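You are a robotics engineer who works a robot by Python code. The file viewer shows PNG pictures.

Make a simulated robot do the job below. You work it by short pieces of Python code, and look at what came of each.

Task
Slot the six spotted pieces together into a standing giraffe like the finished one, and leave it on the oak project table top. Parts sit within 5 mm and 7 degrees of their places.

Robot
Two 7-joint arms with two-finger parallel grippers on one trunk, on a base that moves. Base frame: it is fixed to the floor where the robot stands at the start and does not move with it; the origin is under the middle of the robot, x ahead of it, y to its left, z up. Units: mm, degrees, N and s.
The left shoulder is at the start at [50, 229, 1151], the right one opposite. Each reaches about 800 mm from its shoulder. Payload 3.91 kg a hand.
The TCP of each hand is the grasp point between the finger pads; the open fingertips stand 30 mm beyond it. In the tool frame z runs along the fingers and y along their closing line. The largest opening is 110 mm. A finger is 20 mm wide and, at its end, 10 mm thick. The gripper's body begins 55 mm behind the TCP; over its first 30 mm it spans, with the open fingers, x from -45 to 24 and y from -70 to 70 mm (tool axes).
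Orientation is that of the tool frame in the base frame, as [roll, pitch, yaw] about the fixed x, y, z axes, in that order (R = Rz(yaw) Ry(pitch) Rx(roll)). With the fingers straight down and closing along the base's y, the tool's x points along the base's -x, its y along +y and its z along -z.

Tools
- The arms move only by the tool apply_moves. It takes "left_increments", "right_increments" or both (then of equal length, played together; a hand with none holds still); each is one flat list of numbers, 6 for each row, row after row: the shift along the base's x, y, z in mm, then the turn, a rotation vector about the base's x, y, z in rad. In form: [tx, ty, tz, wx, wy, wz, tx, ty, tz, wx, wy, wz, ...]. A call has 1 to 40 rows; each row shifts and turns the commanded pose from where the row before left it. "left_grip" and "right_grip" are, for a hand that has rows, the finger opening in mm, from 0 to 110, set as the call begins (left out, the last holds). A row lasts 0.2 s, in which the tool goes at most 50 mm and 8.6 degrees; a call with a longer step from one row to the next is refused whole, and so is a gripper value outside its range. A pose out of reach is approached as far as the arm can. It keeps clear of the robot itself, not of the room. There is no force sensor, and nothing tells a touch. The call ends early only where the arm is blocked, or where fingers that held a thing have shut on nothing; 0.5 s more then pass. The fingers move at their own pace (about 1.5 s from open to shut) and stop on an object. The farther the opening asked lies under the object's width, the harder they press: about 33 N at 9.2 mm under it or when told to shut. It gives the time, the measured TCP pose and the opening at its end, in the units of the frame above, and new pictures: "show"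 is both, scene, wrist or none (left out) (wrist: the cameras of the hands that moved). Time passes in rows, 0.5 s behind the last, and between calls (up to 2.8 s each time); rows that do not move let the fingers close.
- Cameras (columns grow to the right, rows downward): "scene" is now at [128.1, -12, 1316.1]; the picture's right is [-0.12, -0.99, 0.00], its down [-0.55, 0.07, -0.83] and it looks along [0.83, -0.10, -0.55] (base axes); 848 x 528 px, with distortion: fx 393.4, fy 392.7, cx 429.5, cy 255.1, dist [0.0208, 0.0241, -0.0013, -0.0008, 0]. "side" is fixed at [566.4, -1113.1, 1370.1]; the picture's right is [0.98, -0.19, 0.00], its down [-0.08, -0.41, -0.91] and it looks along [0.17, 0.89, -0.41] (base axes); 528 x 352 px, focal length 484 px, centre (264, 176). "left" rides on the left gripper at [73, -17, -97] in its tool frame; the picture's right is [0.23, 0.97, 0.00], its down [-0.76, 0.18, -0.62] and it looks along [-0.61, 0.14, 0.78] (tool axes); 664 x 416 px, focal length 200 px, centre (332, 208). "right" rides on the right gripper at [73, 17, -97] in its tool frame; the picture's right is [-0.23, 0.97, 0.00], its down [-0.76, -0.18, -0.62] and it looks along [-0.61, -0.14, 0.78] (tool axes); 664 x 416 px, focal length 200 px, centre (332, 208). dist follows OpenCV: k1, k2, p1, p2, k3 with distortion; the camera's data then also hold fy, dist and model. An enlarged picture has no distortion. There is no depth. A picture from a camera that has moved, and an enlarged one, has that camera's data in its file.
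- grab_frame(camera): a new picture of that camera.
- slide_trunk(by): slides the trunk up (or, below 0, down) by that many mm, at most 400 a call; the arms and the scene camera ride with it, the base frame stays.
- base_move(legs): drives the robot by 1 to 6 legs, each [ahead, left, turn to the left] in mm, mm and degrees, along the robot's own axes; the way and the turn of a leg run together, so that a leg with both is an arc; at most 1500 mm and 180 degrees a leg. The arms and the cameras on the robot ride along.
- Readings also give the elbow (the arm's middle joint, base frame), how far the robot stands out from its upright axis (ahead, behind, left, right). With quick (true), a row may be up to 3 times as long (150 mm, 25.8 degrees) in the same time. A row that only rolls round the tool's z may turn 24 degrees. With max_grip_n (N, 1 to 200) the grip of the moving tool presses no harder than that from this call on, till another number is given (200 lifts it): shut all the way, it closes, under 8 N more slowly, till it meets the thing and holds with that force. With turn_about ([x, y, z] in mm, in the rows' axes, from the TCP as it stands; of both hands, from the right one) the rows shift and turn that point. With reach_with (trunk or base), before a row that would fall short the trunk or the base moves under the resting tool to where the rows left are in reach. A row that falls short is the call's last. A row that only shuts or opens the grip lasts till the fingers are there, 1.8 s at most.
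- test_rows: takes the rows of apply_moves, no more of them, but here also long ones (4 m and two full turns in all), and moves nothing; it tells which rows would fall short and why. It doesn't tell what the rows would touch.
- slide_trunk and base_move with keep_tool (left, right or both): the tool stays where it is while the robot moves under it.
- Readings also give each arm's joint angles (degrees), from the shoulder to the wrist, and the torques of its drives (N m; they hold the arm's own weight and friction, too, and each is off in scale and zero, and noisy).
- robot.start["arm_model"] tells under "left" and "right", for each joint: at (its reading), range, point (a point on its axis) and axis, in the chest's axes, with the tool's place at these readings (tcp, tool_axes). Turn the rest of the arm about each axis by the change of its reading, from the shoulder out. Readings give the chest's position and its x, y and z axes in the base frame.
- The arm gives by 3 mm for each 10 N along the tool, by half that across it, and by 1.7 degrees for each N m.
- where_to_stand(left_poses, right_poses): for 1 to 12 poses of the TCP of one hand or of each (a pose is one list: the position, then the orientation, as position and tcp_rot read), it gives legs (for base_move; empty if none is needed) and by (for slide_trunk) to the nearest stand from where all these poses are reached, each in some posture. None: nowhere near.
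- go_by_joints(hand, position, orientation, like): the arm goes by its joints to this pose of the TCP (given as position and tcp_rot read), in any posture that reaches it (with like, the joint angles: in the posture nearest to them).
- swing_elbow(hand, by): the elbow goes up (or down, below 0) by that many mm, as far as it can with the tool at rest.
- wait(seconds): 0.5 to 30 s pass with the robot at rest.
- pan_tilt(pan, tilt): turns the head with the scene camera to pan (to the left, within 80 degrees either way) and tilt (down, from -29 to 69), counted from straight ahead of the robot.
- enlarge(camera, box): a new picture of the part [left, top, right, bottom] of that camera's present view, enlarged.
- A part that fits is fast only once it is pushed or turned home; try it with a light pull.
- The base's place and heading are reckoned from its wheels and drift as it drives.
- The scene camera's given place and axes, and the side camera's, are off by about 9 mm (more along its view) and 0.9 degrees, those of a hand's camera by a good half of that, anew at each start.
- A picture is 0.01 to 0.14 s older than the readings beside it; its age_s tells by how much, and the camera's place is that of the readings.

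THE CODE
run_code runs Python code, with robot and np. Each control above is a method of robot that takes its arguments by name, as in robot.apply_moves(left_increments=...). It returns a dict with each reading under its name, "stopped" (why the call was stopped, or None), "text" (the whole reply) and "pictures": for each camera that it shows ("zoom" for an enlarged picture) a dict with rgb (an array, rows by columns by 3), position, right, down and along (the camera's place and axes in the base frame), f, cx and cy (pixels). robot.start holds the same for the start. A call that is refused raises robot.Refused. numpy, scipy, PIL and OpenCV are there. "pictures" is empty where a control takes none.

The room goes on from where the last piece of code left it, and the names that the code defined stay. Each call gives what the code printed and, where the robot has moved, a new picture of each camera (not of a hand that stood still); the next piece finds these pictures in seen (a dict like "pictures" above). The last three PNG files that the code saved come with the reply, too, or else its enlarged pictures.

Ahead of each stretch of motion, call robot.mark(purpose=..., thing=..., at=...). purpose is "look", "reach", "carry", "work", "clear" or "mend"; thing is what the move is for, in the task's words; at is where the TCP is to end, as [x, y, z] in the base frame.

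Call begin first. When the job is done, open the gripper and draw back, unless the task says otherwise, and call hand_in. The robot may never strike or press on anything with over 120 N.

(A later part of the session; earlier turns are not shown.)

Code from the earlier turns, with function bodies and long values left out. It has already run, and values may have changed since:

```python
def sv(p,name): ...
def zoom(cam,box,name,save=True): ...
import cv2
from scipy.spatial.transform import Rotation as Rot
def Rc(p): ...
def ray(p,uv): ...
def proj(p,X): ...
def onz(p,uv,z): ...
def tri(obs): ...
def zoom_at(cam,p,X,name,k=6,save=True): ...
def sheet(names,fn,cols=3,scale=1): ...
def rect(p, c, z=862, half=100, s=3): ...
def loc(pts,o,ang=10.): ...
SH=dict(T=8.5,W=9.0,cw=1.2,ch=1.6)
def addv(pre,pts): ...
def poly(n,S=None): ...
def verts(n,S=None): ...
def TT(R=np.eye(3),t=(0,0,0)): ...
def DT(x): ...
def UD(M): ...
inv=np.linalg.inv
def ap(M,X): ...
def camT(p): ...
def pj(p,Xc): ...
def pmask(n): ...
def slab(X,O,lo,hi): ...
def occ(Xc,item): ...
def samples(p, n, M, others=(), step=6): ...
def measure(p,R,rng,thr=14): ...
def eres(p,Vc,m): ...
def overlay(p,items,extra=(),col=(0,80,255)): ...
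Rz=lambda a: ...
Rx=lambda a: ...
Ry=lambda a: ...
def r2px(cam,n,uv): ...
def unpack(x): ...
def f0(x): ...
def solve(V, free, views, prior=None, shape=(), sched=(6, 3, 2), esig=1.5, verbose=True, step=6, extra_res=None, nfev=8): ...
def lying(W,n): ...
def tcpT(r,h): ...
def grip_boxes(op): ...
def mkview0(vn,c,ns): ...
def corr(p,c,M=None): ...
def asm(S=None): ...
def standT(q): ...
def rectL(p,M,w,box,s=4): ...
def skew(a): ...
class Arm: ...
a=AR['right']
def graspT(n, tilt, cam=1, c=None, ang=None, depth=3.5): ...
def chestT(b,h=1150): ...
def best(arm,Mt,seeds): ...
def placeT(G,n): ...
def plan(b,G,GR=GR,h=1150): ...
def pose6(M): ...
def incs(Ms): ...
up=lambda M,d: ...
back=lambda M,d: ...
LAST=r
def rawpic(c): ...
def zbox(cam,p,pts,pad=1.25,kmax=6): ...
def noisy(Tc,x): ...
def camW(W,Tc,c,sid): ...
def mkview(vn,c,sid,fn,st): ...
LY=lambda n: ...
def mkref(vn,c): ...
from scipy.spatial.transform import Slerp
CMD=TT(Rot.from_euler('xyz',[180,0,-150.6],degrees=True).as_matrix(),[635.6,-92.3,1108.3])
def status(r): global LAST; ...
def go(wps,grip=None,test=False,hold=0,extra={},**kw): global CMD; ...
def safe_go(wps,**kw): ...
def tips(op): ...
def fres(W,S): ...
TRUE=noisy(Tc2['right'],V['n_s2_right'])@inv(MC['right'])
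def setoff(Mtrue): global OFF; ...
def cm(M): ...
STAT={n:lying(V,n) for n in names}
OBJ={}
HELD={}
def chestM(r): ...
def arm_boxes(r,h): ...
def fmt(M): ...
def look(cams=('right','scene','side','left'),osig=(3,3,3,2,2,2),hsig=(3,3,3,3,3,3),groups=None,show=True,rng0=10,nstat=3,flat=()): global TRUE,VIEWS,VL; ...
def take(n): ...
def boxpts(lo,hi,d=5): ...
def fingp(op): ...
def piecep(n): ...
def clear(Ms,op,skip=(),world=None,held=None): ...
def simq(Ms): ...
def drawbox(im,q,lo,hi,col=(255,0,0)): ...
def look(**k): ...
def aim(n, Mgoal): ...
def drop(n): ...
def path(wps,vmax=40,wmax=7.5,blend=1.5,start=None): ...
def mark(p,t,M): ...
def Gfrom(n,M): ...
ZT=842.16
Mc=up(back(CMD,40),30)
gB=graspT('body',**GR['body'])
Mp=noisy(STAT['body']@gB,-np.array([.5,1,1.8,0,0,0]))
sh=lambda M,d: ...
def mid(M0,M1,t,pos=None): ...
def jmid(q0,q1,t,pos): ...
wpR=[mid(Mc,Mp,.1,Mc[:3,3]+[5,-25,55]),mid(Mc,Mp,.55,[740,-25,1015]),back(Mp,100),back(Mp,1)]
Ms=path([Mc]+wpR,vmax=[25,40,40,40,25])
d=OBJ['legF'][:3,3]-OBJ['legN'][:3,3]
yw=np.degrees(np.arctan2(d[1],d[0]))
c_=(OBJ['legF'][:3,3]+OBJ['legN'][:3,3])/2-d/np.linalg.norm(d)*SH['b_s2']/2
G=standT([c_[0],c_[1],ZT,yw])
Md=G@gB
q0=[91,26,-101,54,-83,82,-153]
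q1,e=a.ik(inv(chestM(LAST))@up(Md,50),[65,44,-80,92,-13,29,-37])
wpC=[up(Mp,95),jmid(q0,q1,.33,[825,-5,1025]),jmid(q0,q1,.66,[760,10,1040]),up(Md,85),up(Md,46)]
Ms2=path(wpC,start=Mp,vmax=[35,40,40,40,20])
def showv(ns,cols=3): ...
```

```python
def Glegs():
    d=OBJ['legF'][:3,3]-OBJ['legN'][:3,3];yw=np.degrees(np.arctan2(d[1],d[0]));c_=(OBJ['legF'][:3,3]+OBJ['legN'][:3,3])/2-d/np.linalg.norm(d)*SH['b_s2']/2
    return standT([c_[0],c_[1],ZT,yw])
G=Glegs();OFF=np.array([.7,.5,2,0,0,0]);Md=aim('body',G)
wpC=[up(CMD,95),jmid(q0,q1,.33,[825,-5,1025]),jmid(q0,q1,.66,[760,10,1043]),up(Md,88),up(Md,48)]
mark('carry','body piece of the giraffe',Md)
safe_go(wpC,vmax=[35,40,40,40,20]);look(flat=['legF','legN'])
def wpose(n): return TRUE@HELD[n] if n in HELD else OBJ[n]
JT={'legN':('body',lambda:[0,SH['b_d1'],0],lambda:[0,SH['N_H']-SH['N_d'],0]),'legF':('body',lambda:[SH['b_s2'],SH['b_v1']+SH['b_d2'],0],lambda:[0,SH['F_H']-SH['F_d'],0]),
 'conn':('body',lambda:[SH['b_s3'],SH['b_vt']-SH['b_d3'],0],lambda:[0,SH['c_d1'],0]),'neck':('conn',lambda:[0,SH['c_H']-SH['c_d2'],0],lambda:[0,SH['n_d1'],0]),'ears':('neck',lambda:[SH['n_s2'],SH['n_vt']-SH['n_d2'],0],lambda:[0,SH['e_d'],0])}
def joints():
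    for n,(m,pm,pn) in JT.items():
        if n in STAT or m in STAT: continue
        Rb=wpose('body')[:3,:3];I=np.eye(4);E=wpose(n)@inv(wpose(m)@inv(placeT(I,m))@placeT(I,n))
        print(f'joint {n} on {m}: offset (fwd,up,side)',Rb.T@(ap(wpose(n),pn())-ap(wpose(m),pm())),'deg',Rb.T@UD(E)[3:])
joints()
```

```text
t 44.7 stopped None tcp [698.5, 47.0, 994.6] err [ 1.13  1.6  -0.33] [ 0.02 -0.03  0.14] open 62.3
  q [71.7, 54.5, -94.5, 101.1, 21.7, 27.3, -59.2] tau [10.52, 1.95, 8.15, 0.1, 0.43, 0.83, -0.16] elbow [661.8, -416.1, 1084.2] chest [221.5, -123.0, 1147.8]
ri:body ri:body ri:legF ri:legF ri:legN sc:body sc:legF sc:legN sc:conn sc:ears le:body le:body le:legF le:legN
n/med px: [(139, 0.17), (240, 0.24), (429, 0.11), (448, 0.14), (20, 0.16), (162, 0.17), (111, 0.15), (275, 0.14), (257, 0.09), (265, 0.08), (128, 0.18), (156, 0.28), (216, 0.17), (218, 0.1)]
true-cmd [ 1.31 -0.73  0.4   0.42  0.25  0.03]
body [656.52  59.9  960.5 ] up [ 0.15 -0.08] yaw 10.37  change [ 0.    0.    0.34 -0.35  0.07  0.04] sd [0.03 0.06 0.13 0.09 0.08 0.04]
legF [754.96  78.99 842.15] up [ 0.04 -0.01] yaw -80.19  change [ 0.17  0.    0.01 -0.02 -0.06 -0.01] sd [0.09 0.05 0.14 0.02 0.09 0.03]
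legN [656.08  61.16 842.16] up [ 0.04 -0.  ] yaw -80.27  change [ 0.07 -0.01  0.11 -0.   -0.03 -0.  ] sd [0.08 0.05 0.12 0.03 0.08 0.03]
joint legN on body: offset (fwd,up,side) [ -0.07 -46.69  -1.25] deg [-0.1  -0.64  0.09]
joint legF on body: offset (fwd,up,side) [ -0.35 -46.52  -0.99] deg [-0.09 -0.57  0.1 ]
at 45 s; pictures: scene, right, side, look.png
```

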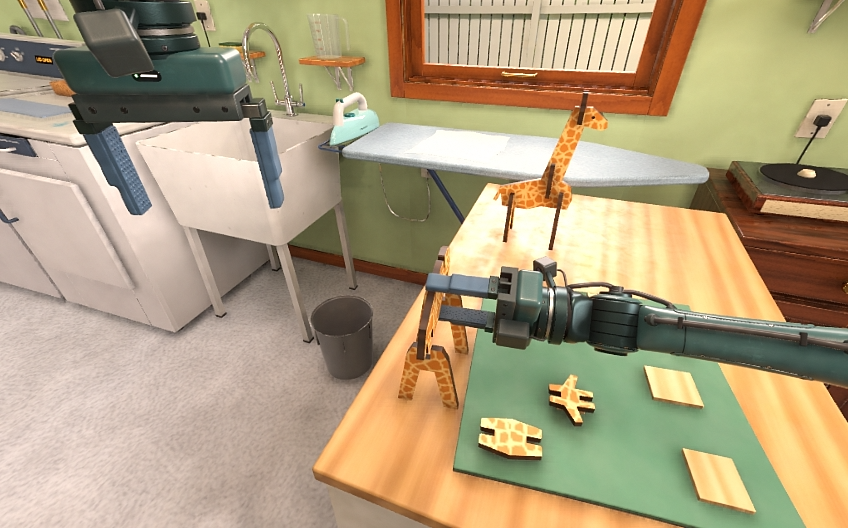

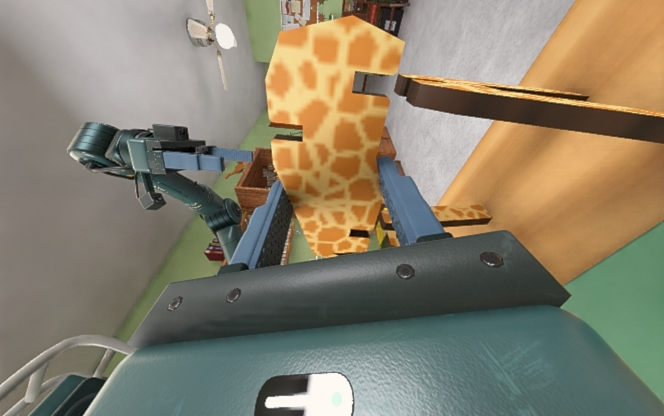

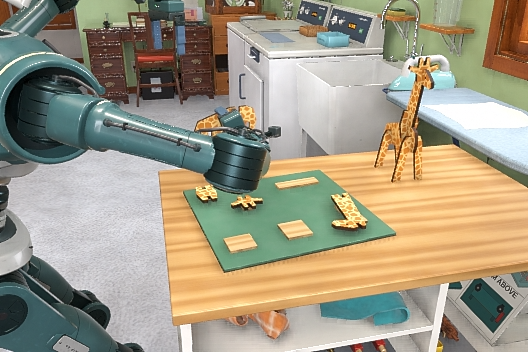

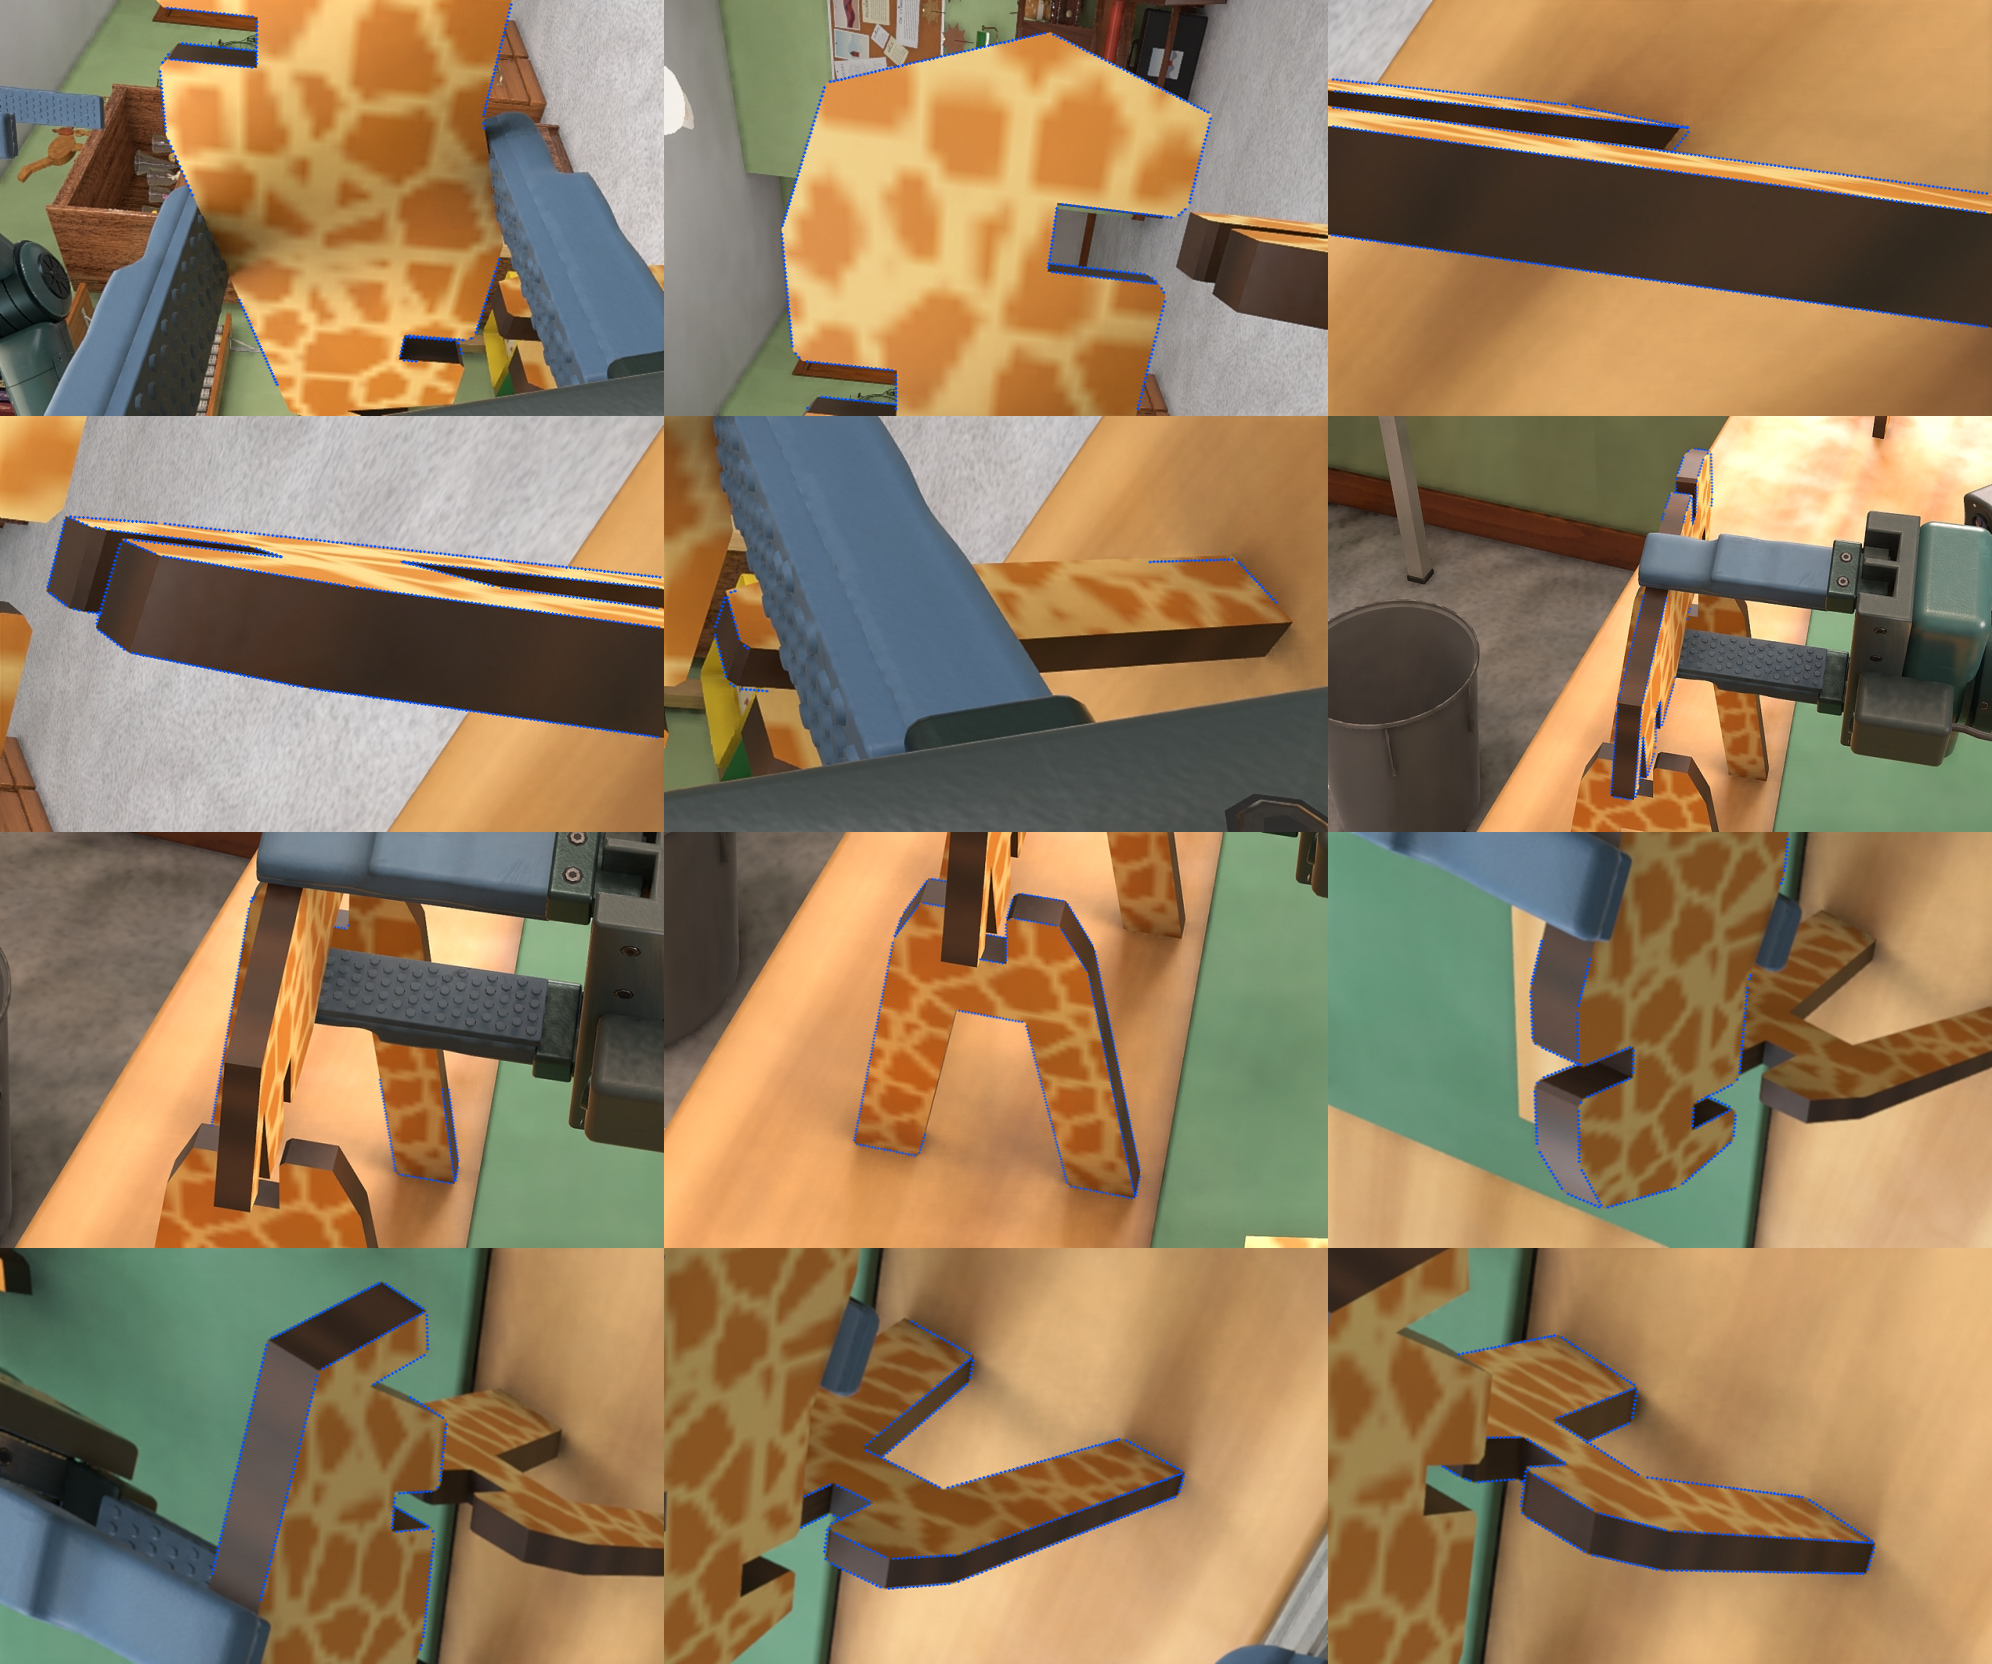

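```python
G=Glegs();Md=aim('body',G)
go([up(Md,42),up(Md,25)],vmax=[2.5,5],blend=.7);look(osig=(2,.3,2,2,2,1),rng0=5,show=False);joints();showv(['legF','legN'])
```

```text
t 46.5 stopped None tcp [698.4, 48.3, 973.9] err [1.72 1.72 0.55] [0.12 0.02 0.19] open 62.3
  q [68.2, 53.2, -93.5, 99.1, 21.5, 28.4, -61.7] tau [9.94, 2.09, 7.49, 0.21, 0.42, 0.74, -0.18] elbow [657.7, -412.9, 1073.8] chest [221.5, -123.1, 1147.8]
ri:body ri:body ri:legF ri:legF ri:legN sc:body sc:legF sc:legN sc:conn sc:ears le:body le:body le:legF le:legN
n/med px: [(128, 0.2), (216, 0.18), (401, 0.11), (400, 0.12), (56, 0.29), (162, 0.13), (60, 0.07), (254, 0.14), (256, 0.09), (201, 0.09), (94, 0.18), (164, 0.17), (157, 0.17), (175, 0.13)]
true-cmd [ 0.94 -0.86  1.08  0.47  0.37  0.34]
body [655.4   61.14 939.5 ] up [ 0.09 -0.08] yaw 10.36  change [ 0.02 -0.07 -0.33  0.02 -0.17  0.04] sd [0.04 0.07 0.1  0.11 0.07 0.05]
legF [754.94  78.99 842.09] up [-0.06 -0.13] yaw -79.97  change [-0.   -0.06  0.02  0.13  0.22 -0.1 ] sd [0.13 0.19 0.27 0.07 0.08 0.08]
legN [656.08  61.12 842.11] up [-0.44 -0.04] yaw -80.22  change [ 0.04 -0.05  0.01  0.48  0.05  0.04] sd [0.1  0.19 0.23 0.06 0.09 0.05]
joint legN on body: offset (fwd,up,side) [ -0.   -25.74   0.09] deg [-0.12 -0.58  0.51]
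joint legF on body: offset (fwd,up,side) [  0.24 -25.68   0.55] deg [ 0.03 -0.33  0.16]
at 47 s; pictures: scene, right, side, o1.png
```

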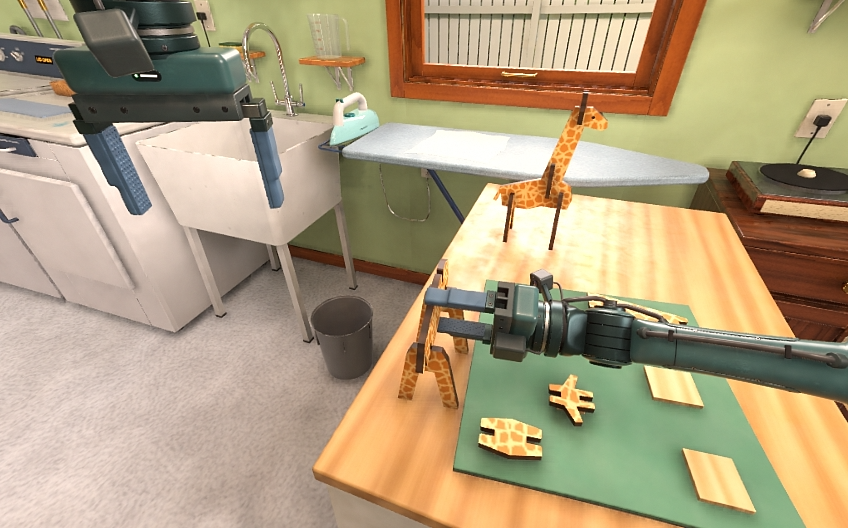

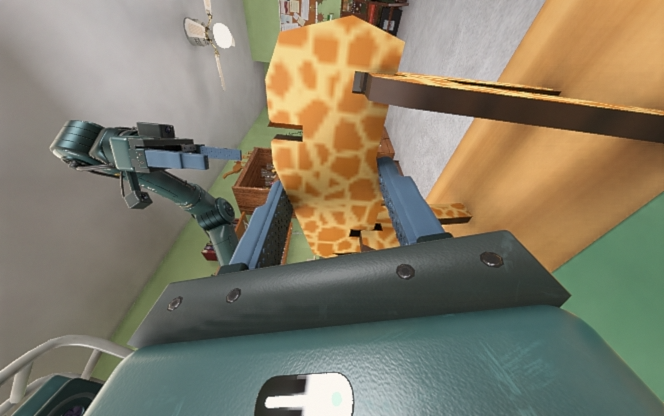

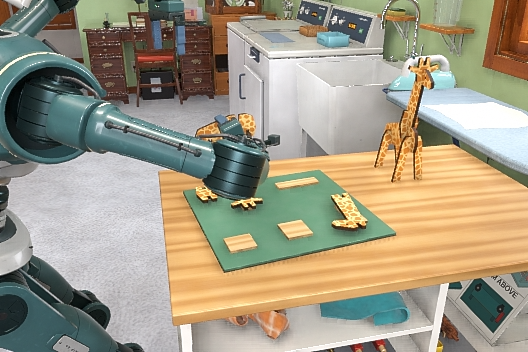

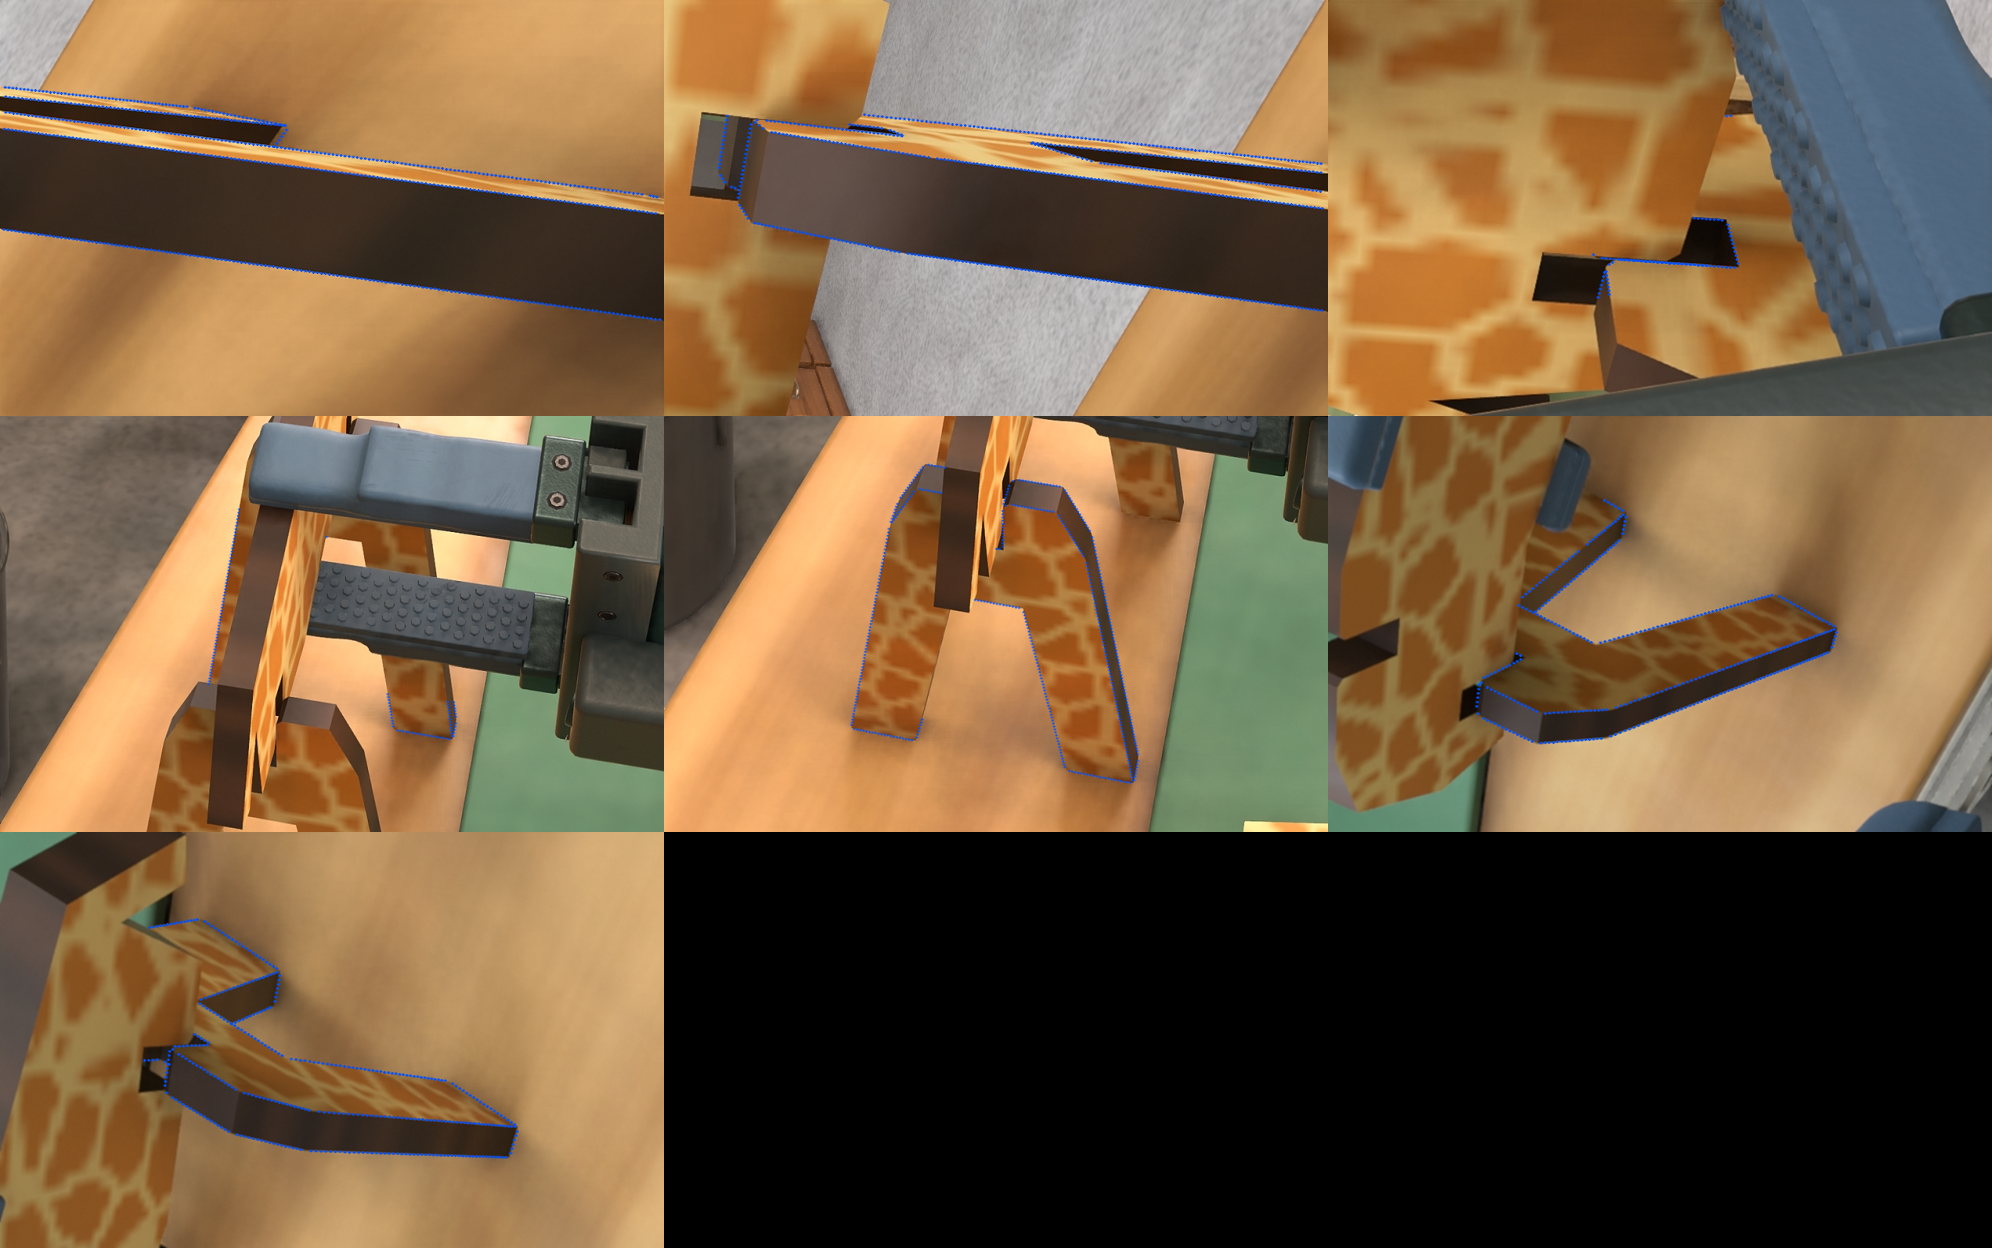

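```python
Md=aim('body',G);mark('work','body piece of the giraffe',Md)
go([up(Md,21),up(Md,11)],vmax=[3,3.5],blend=.7);look(osig=(2,.3,2,2,2,1),rng0=8,show=False);joints();showv(['legF','legN'])
```

```text
t 47.9 stopped None tcp [697.6, 48.9, 957.9] err [ 0.45  2.37 -0.83] [ 0.34 -0.18 -0.13] open 62.3
  q [65.5, 52.5, -92.4, 97.7, 21.6, 28.8, -64.0] tau [10.55, 2.06, 7.66, 0.73, 0.4, 0.82, -0.15] elbow [657.2, -410.7, 1062.6] chest [221.5, -123.0, 1147.8]
ri:body ri:body ri:legF ri:legF ri:legN sc:body sc:legF sc:legN sc:conn sc:ears le:body le:body le:legF le:legN
n/med px: [(109, 0.2), (195, 0.14), (381, 0.1), (398, 0.13), (46, 0.14), (146, 0.14), (67, 0.03), (260, 0.15), (256, 0.09), (124, 0.08), (91, 0.19), (115, 0.14), (156, 0.16), (142, 0.12)]
true-cmd [ 1.15 -0.52  1.54  0.71 -0.05  0.04]
body [656.48  61.94 925.03] up [-0.39 -0.31] yaw 9.89  change [-0.01  0.01 -0.1   0.07 -0.03 -0.01] sd [0.04 0.08 0.15 0.14 0.09 0.05]
legF [755.13  78.9  842.07] up [0.27 0.06] yaw -79.92  change [ 0.12 -0.02 -0.17 -0.37  0.05  0.14] sd [0.17 0.19 0.28 0.08 0.1  0.08]
legN [655.92  61.81 842.07] up [0.1  0.03] yaw -80.19  change [-0.7  -0.05  0.04 -0.54  0.03 -0.01] sd [0.1  0.19 0.23 0.07 0.11 0.05]
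joint legN on body: offset (fwd,up,side) [ -0.37 -11.3   -0.02] deg [-0.25 -0.08 -0.54]
joint legF on body: offset (fwd,up,side) [  0.03 -12.13   0.13] deg [-0.25  0.19 -0.72]
at 48 s; pictures: scene, right, side, o1.png
```

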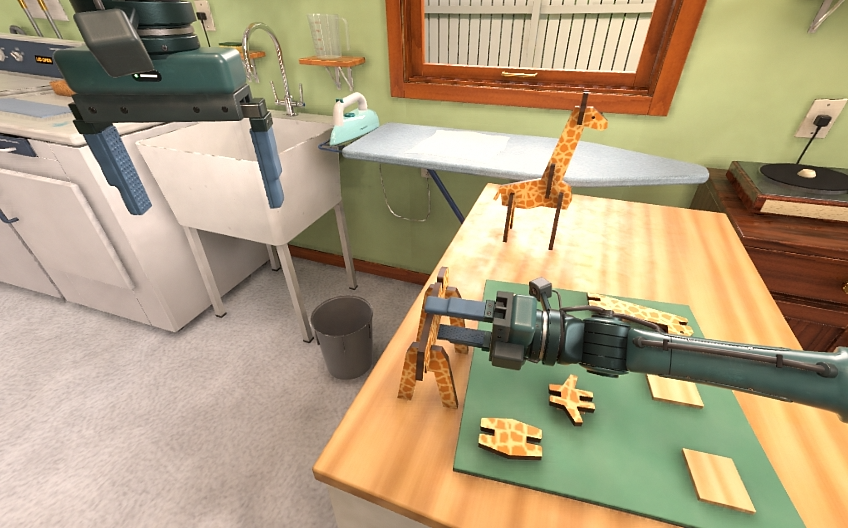

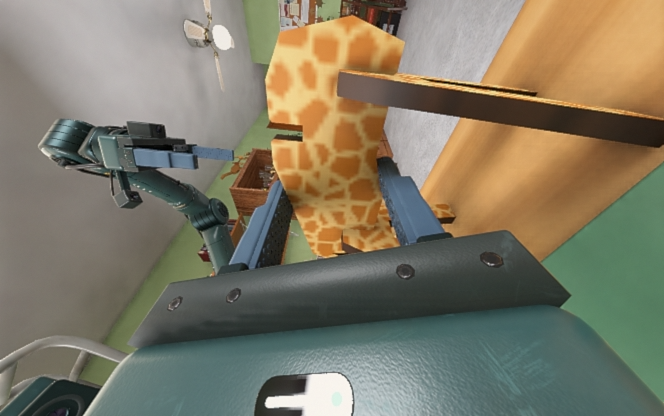

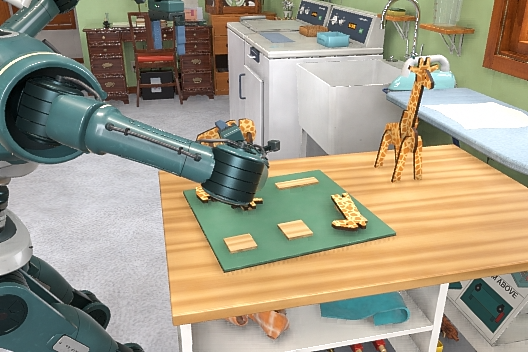

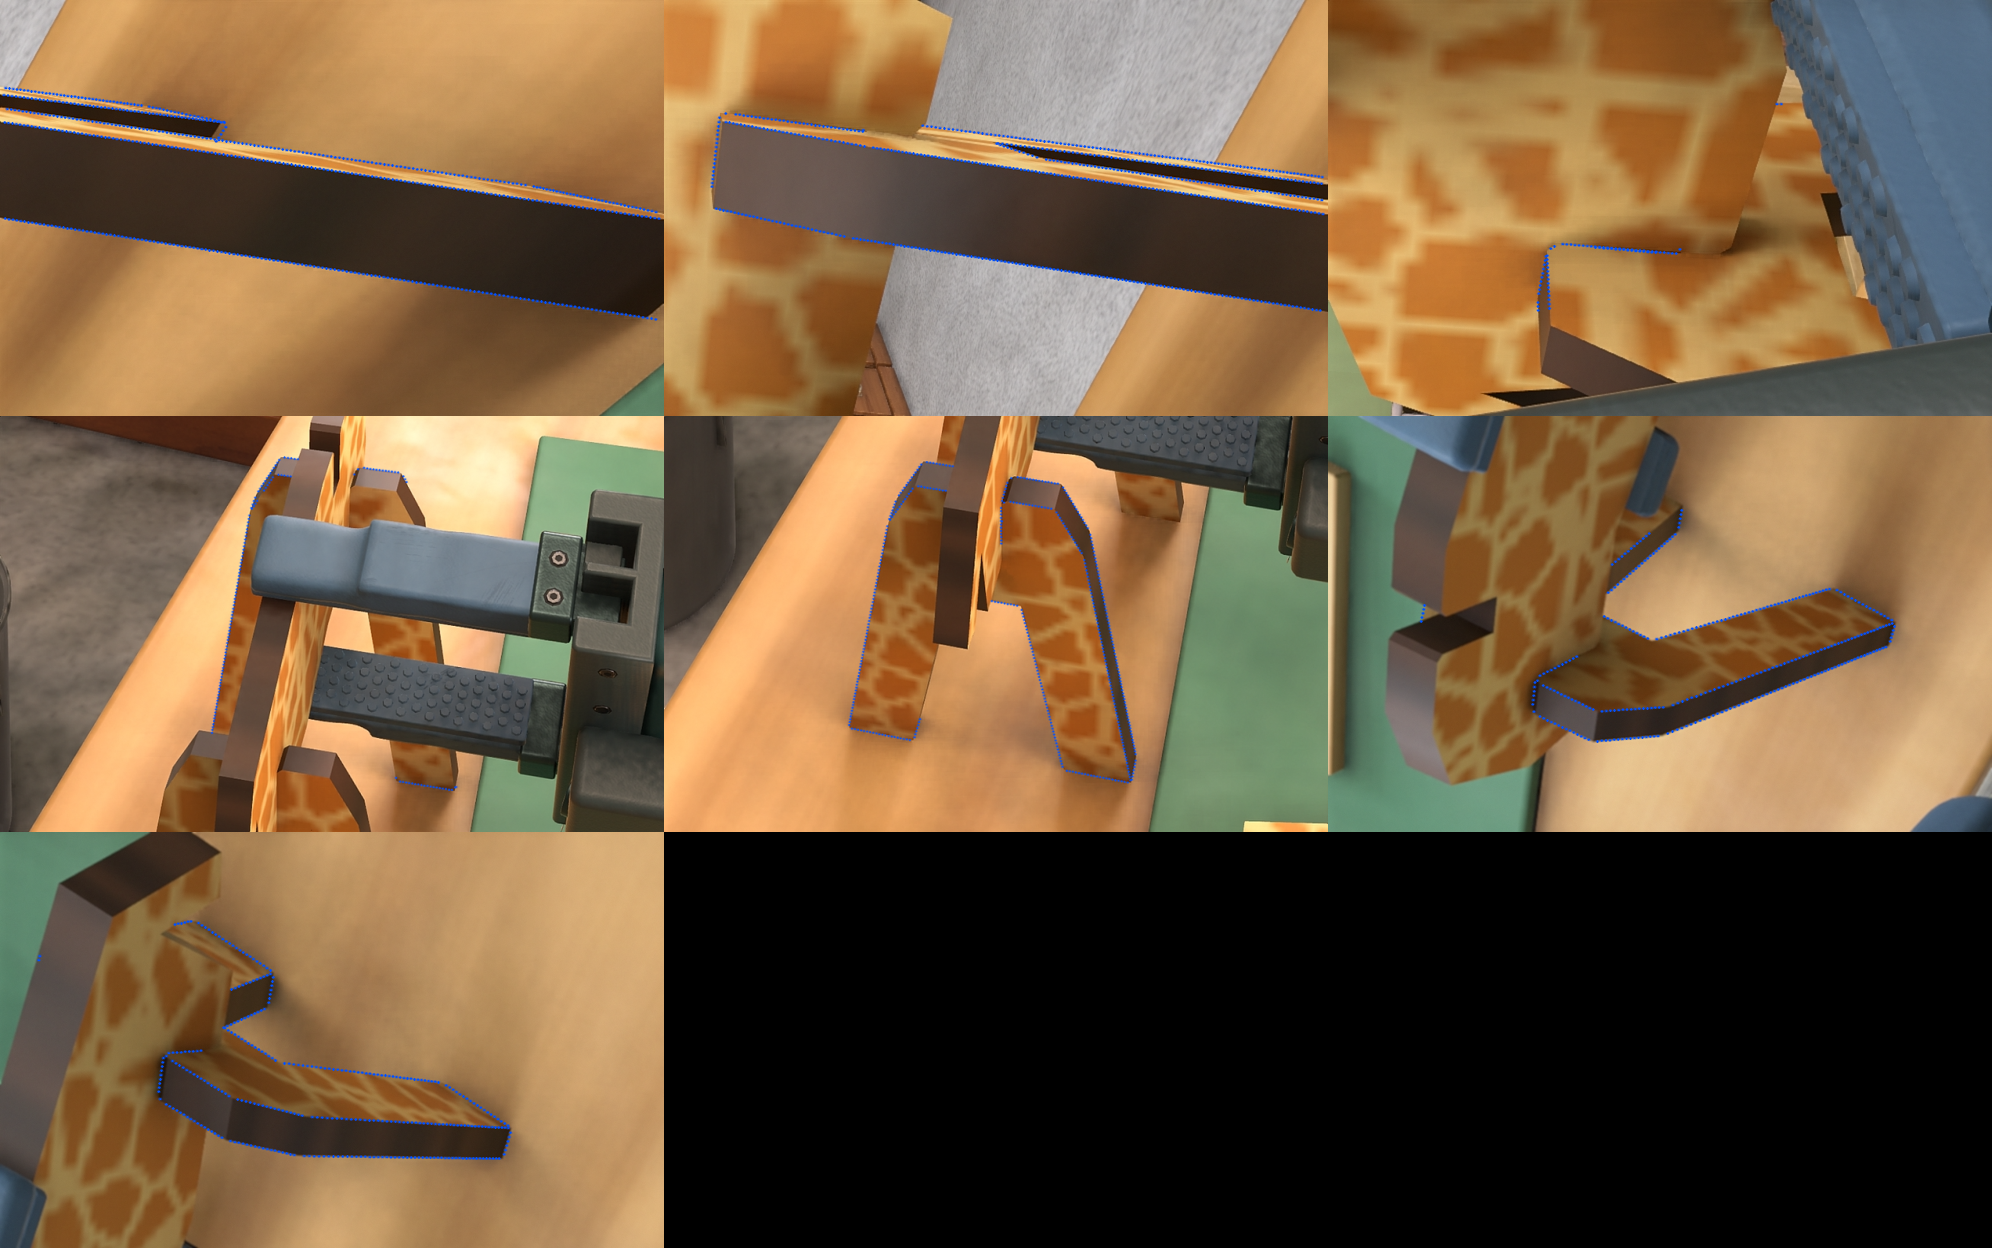

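```python
def force(ref,r=None):
    r=r or LAST;M,P,Ax=a.fk(np.array(r['right_joint angles']),True);pt=ap(M,[0,0,22]);J=np.cross(Ax,pt-P)/1000
    w=1/np.array([.5,.5,.35,.35,.1,.1,.05]);dt=np.array(r['right_joint torques'])-np.array(ref['right_joint torques'])
    F=np.linalg.lstsq(J*w[:,None],-dt*w,rcond=None)[0];print('force on hand',chestM(r)[:3,:3]@F)
REF=LAST
go([up(CMD,-13.5)],vmax=3,blend=.7);look(osig=(2,.3,2,2,2,1),rng0=10,show=False);joints();force(REF);showv(['legF','legN'])
```

```text
t 49.4 stopped None tcp [698.2, 49.1, 947.9] err [1.05 2.57 2.67] [0.22 0.01 0.03] open 62.3
  q [63.9, 51.6, -92.1, 96.2, 21.4, 29.9, -64.8] tau [9.44, 3.07, 5.91, 0.63, -0.04, 0.17, -0.27] elbow [655.2, -407.8, 1059.1] chest [221.3, -123.3, 1147.9]
ri:body ri:body ri:legF ri:legF ri:legN sc:body sc:legF sc:legN sc:conn sc:ears le:body le:body le:legF le:legN le:neck
n/med px: [(113, 0.1), (186, 0.13), (370, 0.26), (397, 0.26), (43, 0.1), (133, 0.16), (90, 0.04), (247, 0.13), (255, 0.09), (68, 0.07), (90, 0.14), (88, 0.14), (167, 0.19), (144, 0.11), (95, 0.07)]
true-cmd [ 0.9  -0.36  3.23  0.32  0.14 -0.05]
body [656.11  62.02 913.29] up [-0.1 -0.3] yaw 9.96  change [-0.01  0.04 -0.1   0.4   0.16 -0.04] sd [0.04 0.08 0.11 0.14 0.07 0.05]
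legF [755.11  78.97 841.95] up [0.11 0.06] yaw -80.15  change [-0.08 -0.12  0.01  0.16 -0.22  0.02] sd [0.14 0.16 0.25 0.08 0.07 0.07]
legN [656.    61.88 842.  ] up [-0.04  0.03] yaw -80.16  change [-0.05 -0.07 -0.09  0.13  0.03  0.02] sd [0.09 0.18 0.21 0.07 0.1  0.05]
joint legN on body: offset (fwd,up,side) [-0.14  0.37 -0.03] deg [-0.32 -0.12 -0.12]
joint legF on body: offset (fwd,up,side) [0.   0.01 0.2 ] deg [-0.32 -0.11 -0.27]
force on hand [0.15 0.53 3.94]
at 49 s; pictures: scene, right, side, o1.png
```

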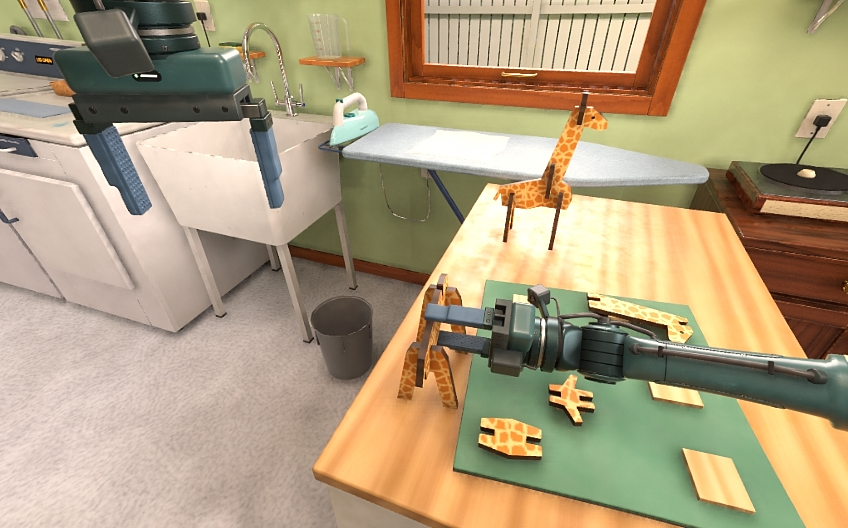

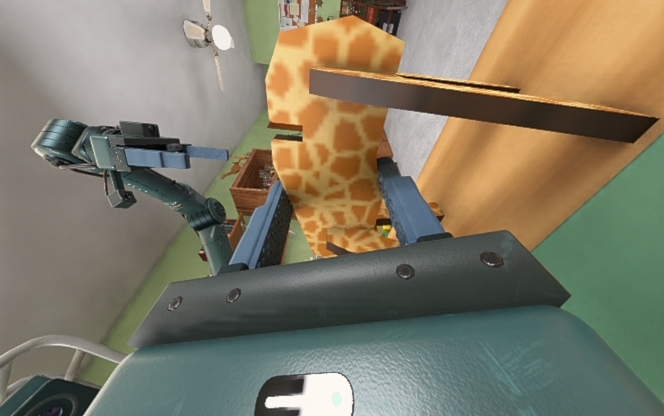

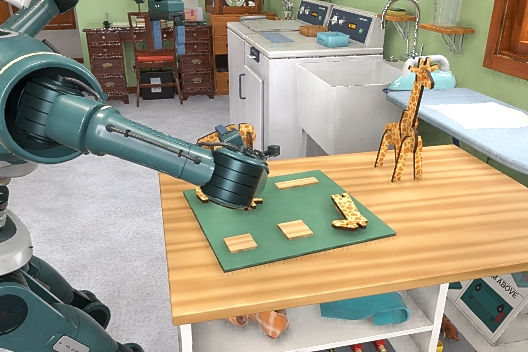

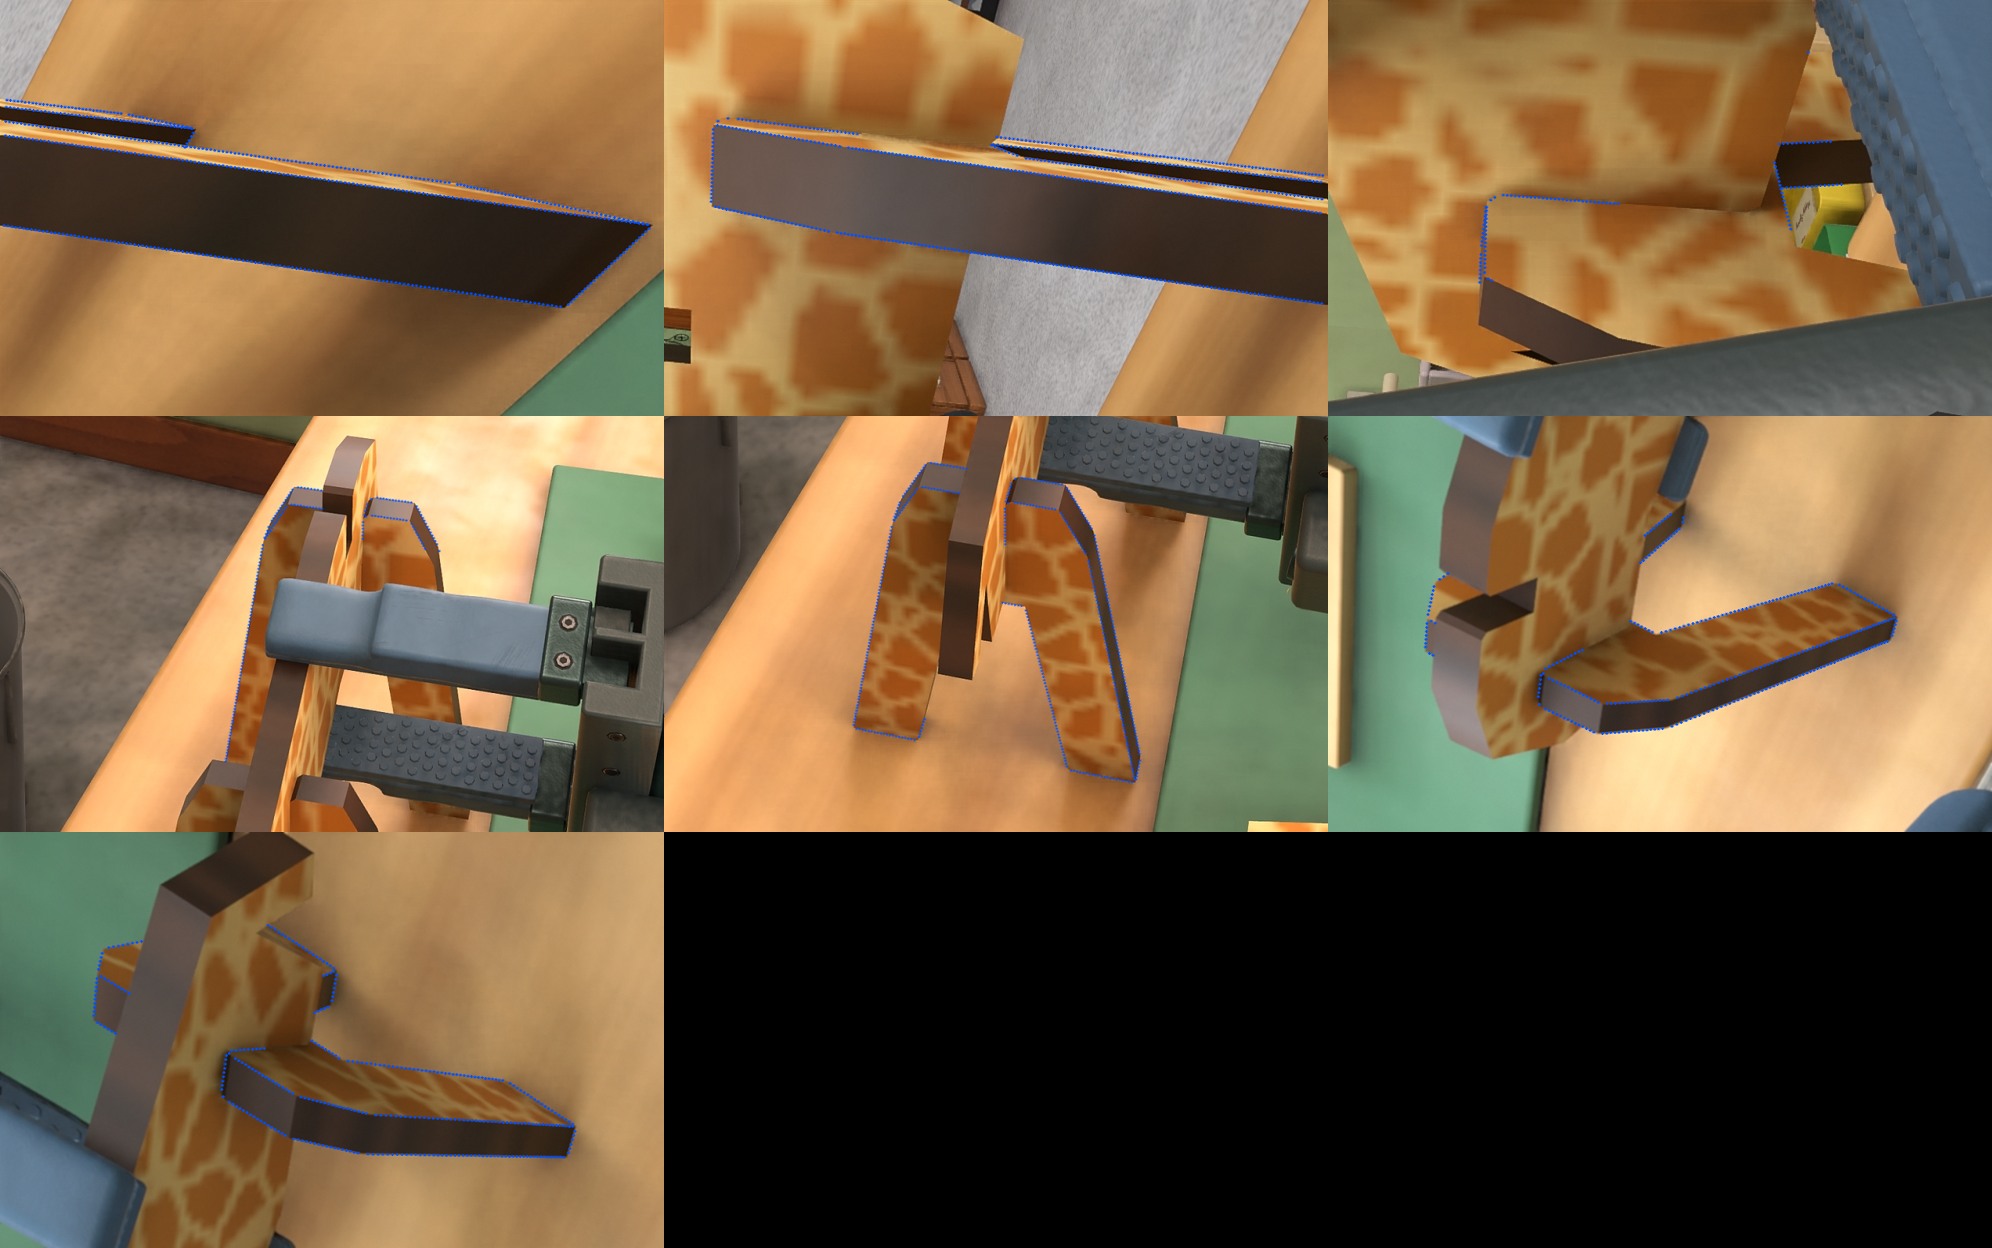

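```python
SEAT=up(CMD,1.9)
go([up(CMD,-3.5)],vmax=2,blend=.5);look(osig=(2,.3,2,2,2,1),rng0=5,show=False);joints();force(REF);showv(['body'])
```

```text
t 50.1 stopped None tcp [698.2, 49.1, 947.7] err [1.05 2.57 5.97] [ 0.55  0.27 -0.03] open 62.3
  q [63.7, 51.5, -92.0, 95.9, 21.5, 30.2, -64.8] tau [6.5, 2.31, 3.64, -0.95, -0.37, -0.46, -0.46] elbow [655.1, -408.8, 1056.4] chest [221.0, -123.4, 1147.9]
ri:body ri:body ri:legF ri:legF ri:legN sc:body sc:legF sc:legN sc:conn sc:ears le:body le:legF le:legN le:neck
n/med px: [(116, 0.09), (194, 0.13), (374, 0.24), (376, 0.24), (42, 0.09), (128, 0.18), (88, 0.19), (248, 0.1), (255, 0.09), (67, 0.09), (88, 0.3), (163, 0.28), (151, 0.12), (96, 0.05)]
true-cmd [ 0.99 -0.18  6.1   0.54  0.5   0.04]
scene [-0.57 -0.42  0.46  0.01 -0.01  0.01]
body [655.98  62.18 912.97] up [ 0.23 -0.45] yaw 10.06  change [ 0.   -0.01  0.1  -0.09  0.01  0.02] sd [0.04 0.08 0.16 0.22 0.09 0.05]
legF [754.9   79.15 841.93] up [0.27 0.05] yaw -80.00  change [-0.22 -0.03  0.17 -0.16  0.15 -0.04] sd [0.15 0.17 0.28 0.11 0.08 0.08]
legN [656.09  61.94 841.82] up [-0.01  0.03] yaw -80.19  change [-0.04 -0.18 -0.09 -0.02 -0.02 -0.01] sd [0.1  0.18 0.22 0.07 0.1  0.05]
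joint legN on body: offset (fwd,up,side) [0.   0.5  0.05] deg [-0.51 -0.24  0.16]
joint legF on body: offset (fwd,up,side) [0.06 0.82 0.29] deg [-0.48 -0.05 -0.13]
force on hand [ 0.35 -0.33  9.01]
at 50 s; pictures: scene, side, o1.png
```

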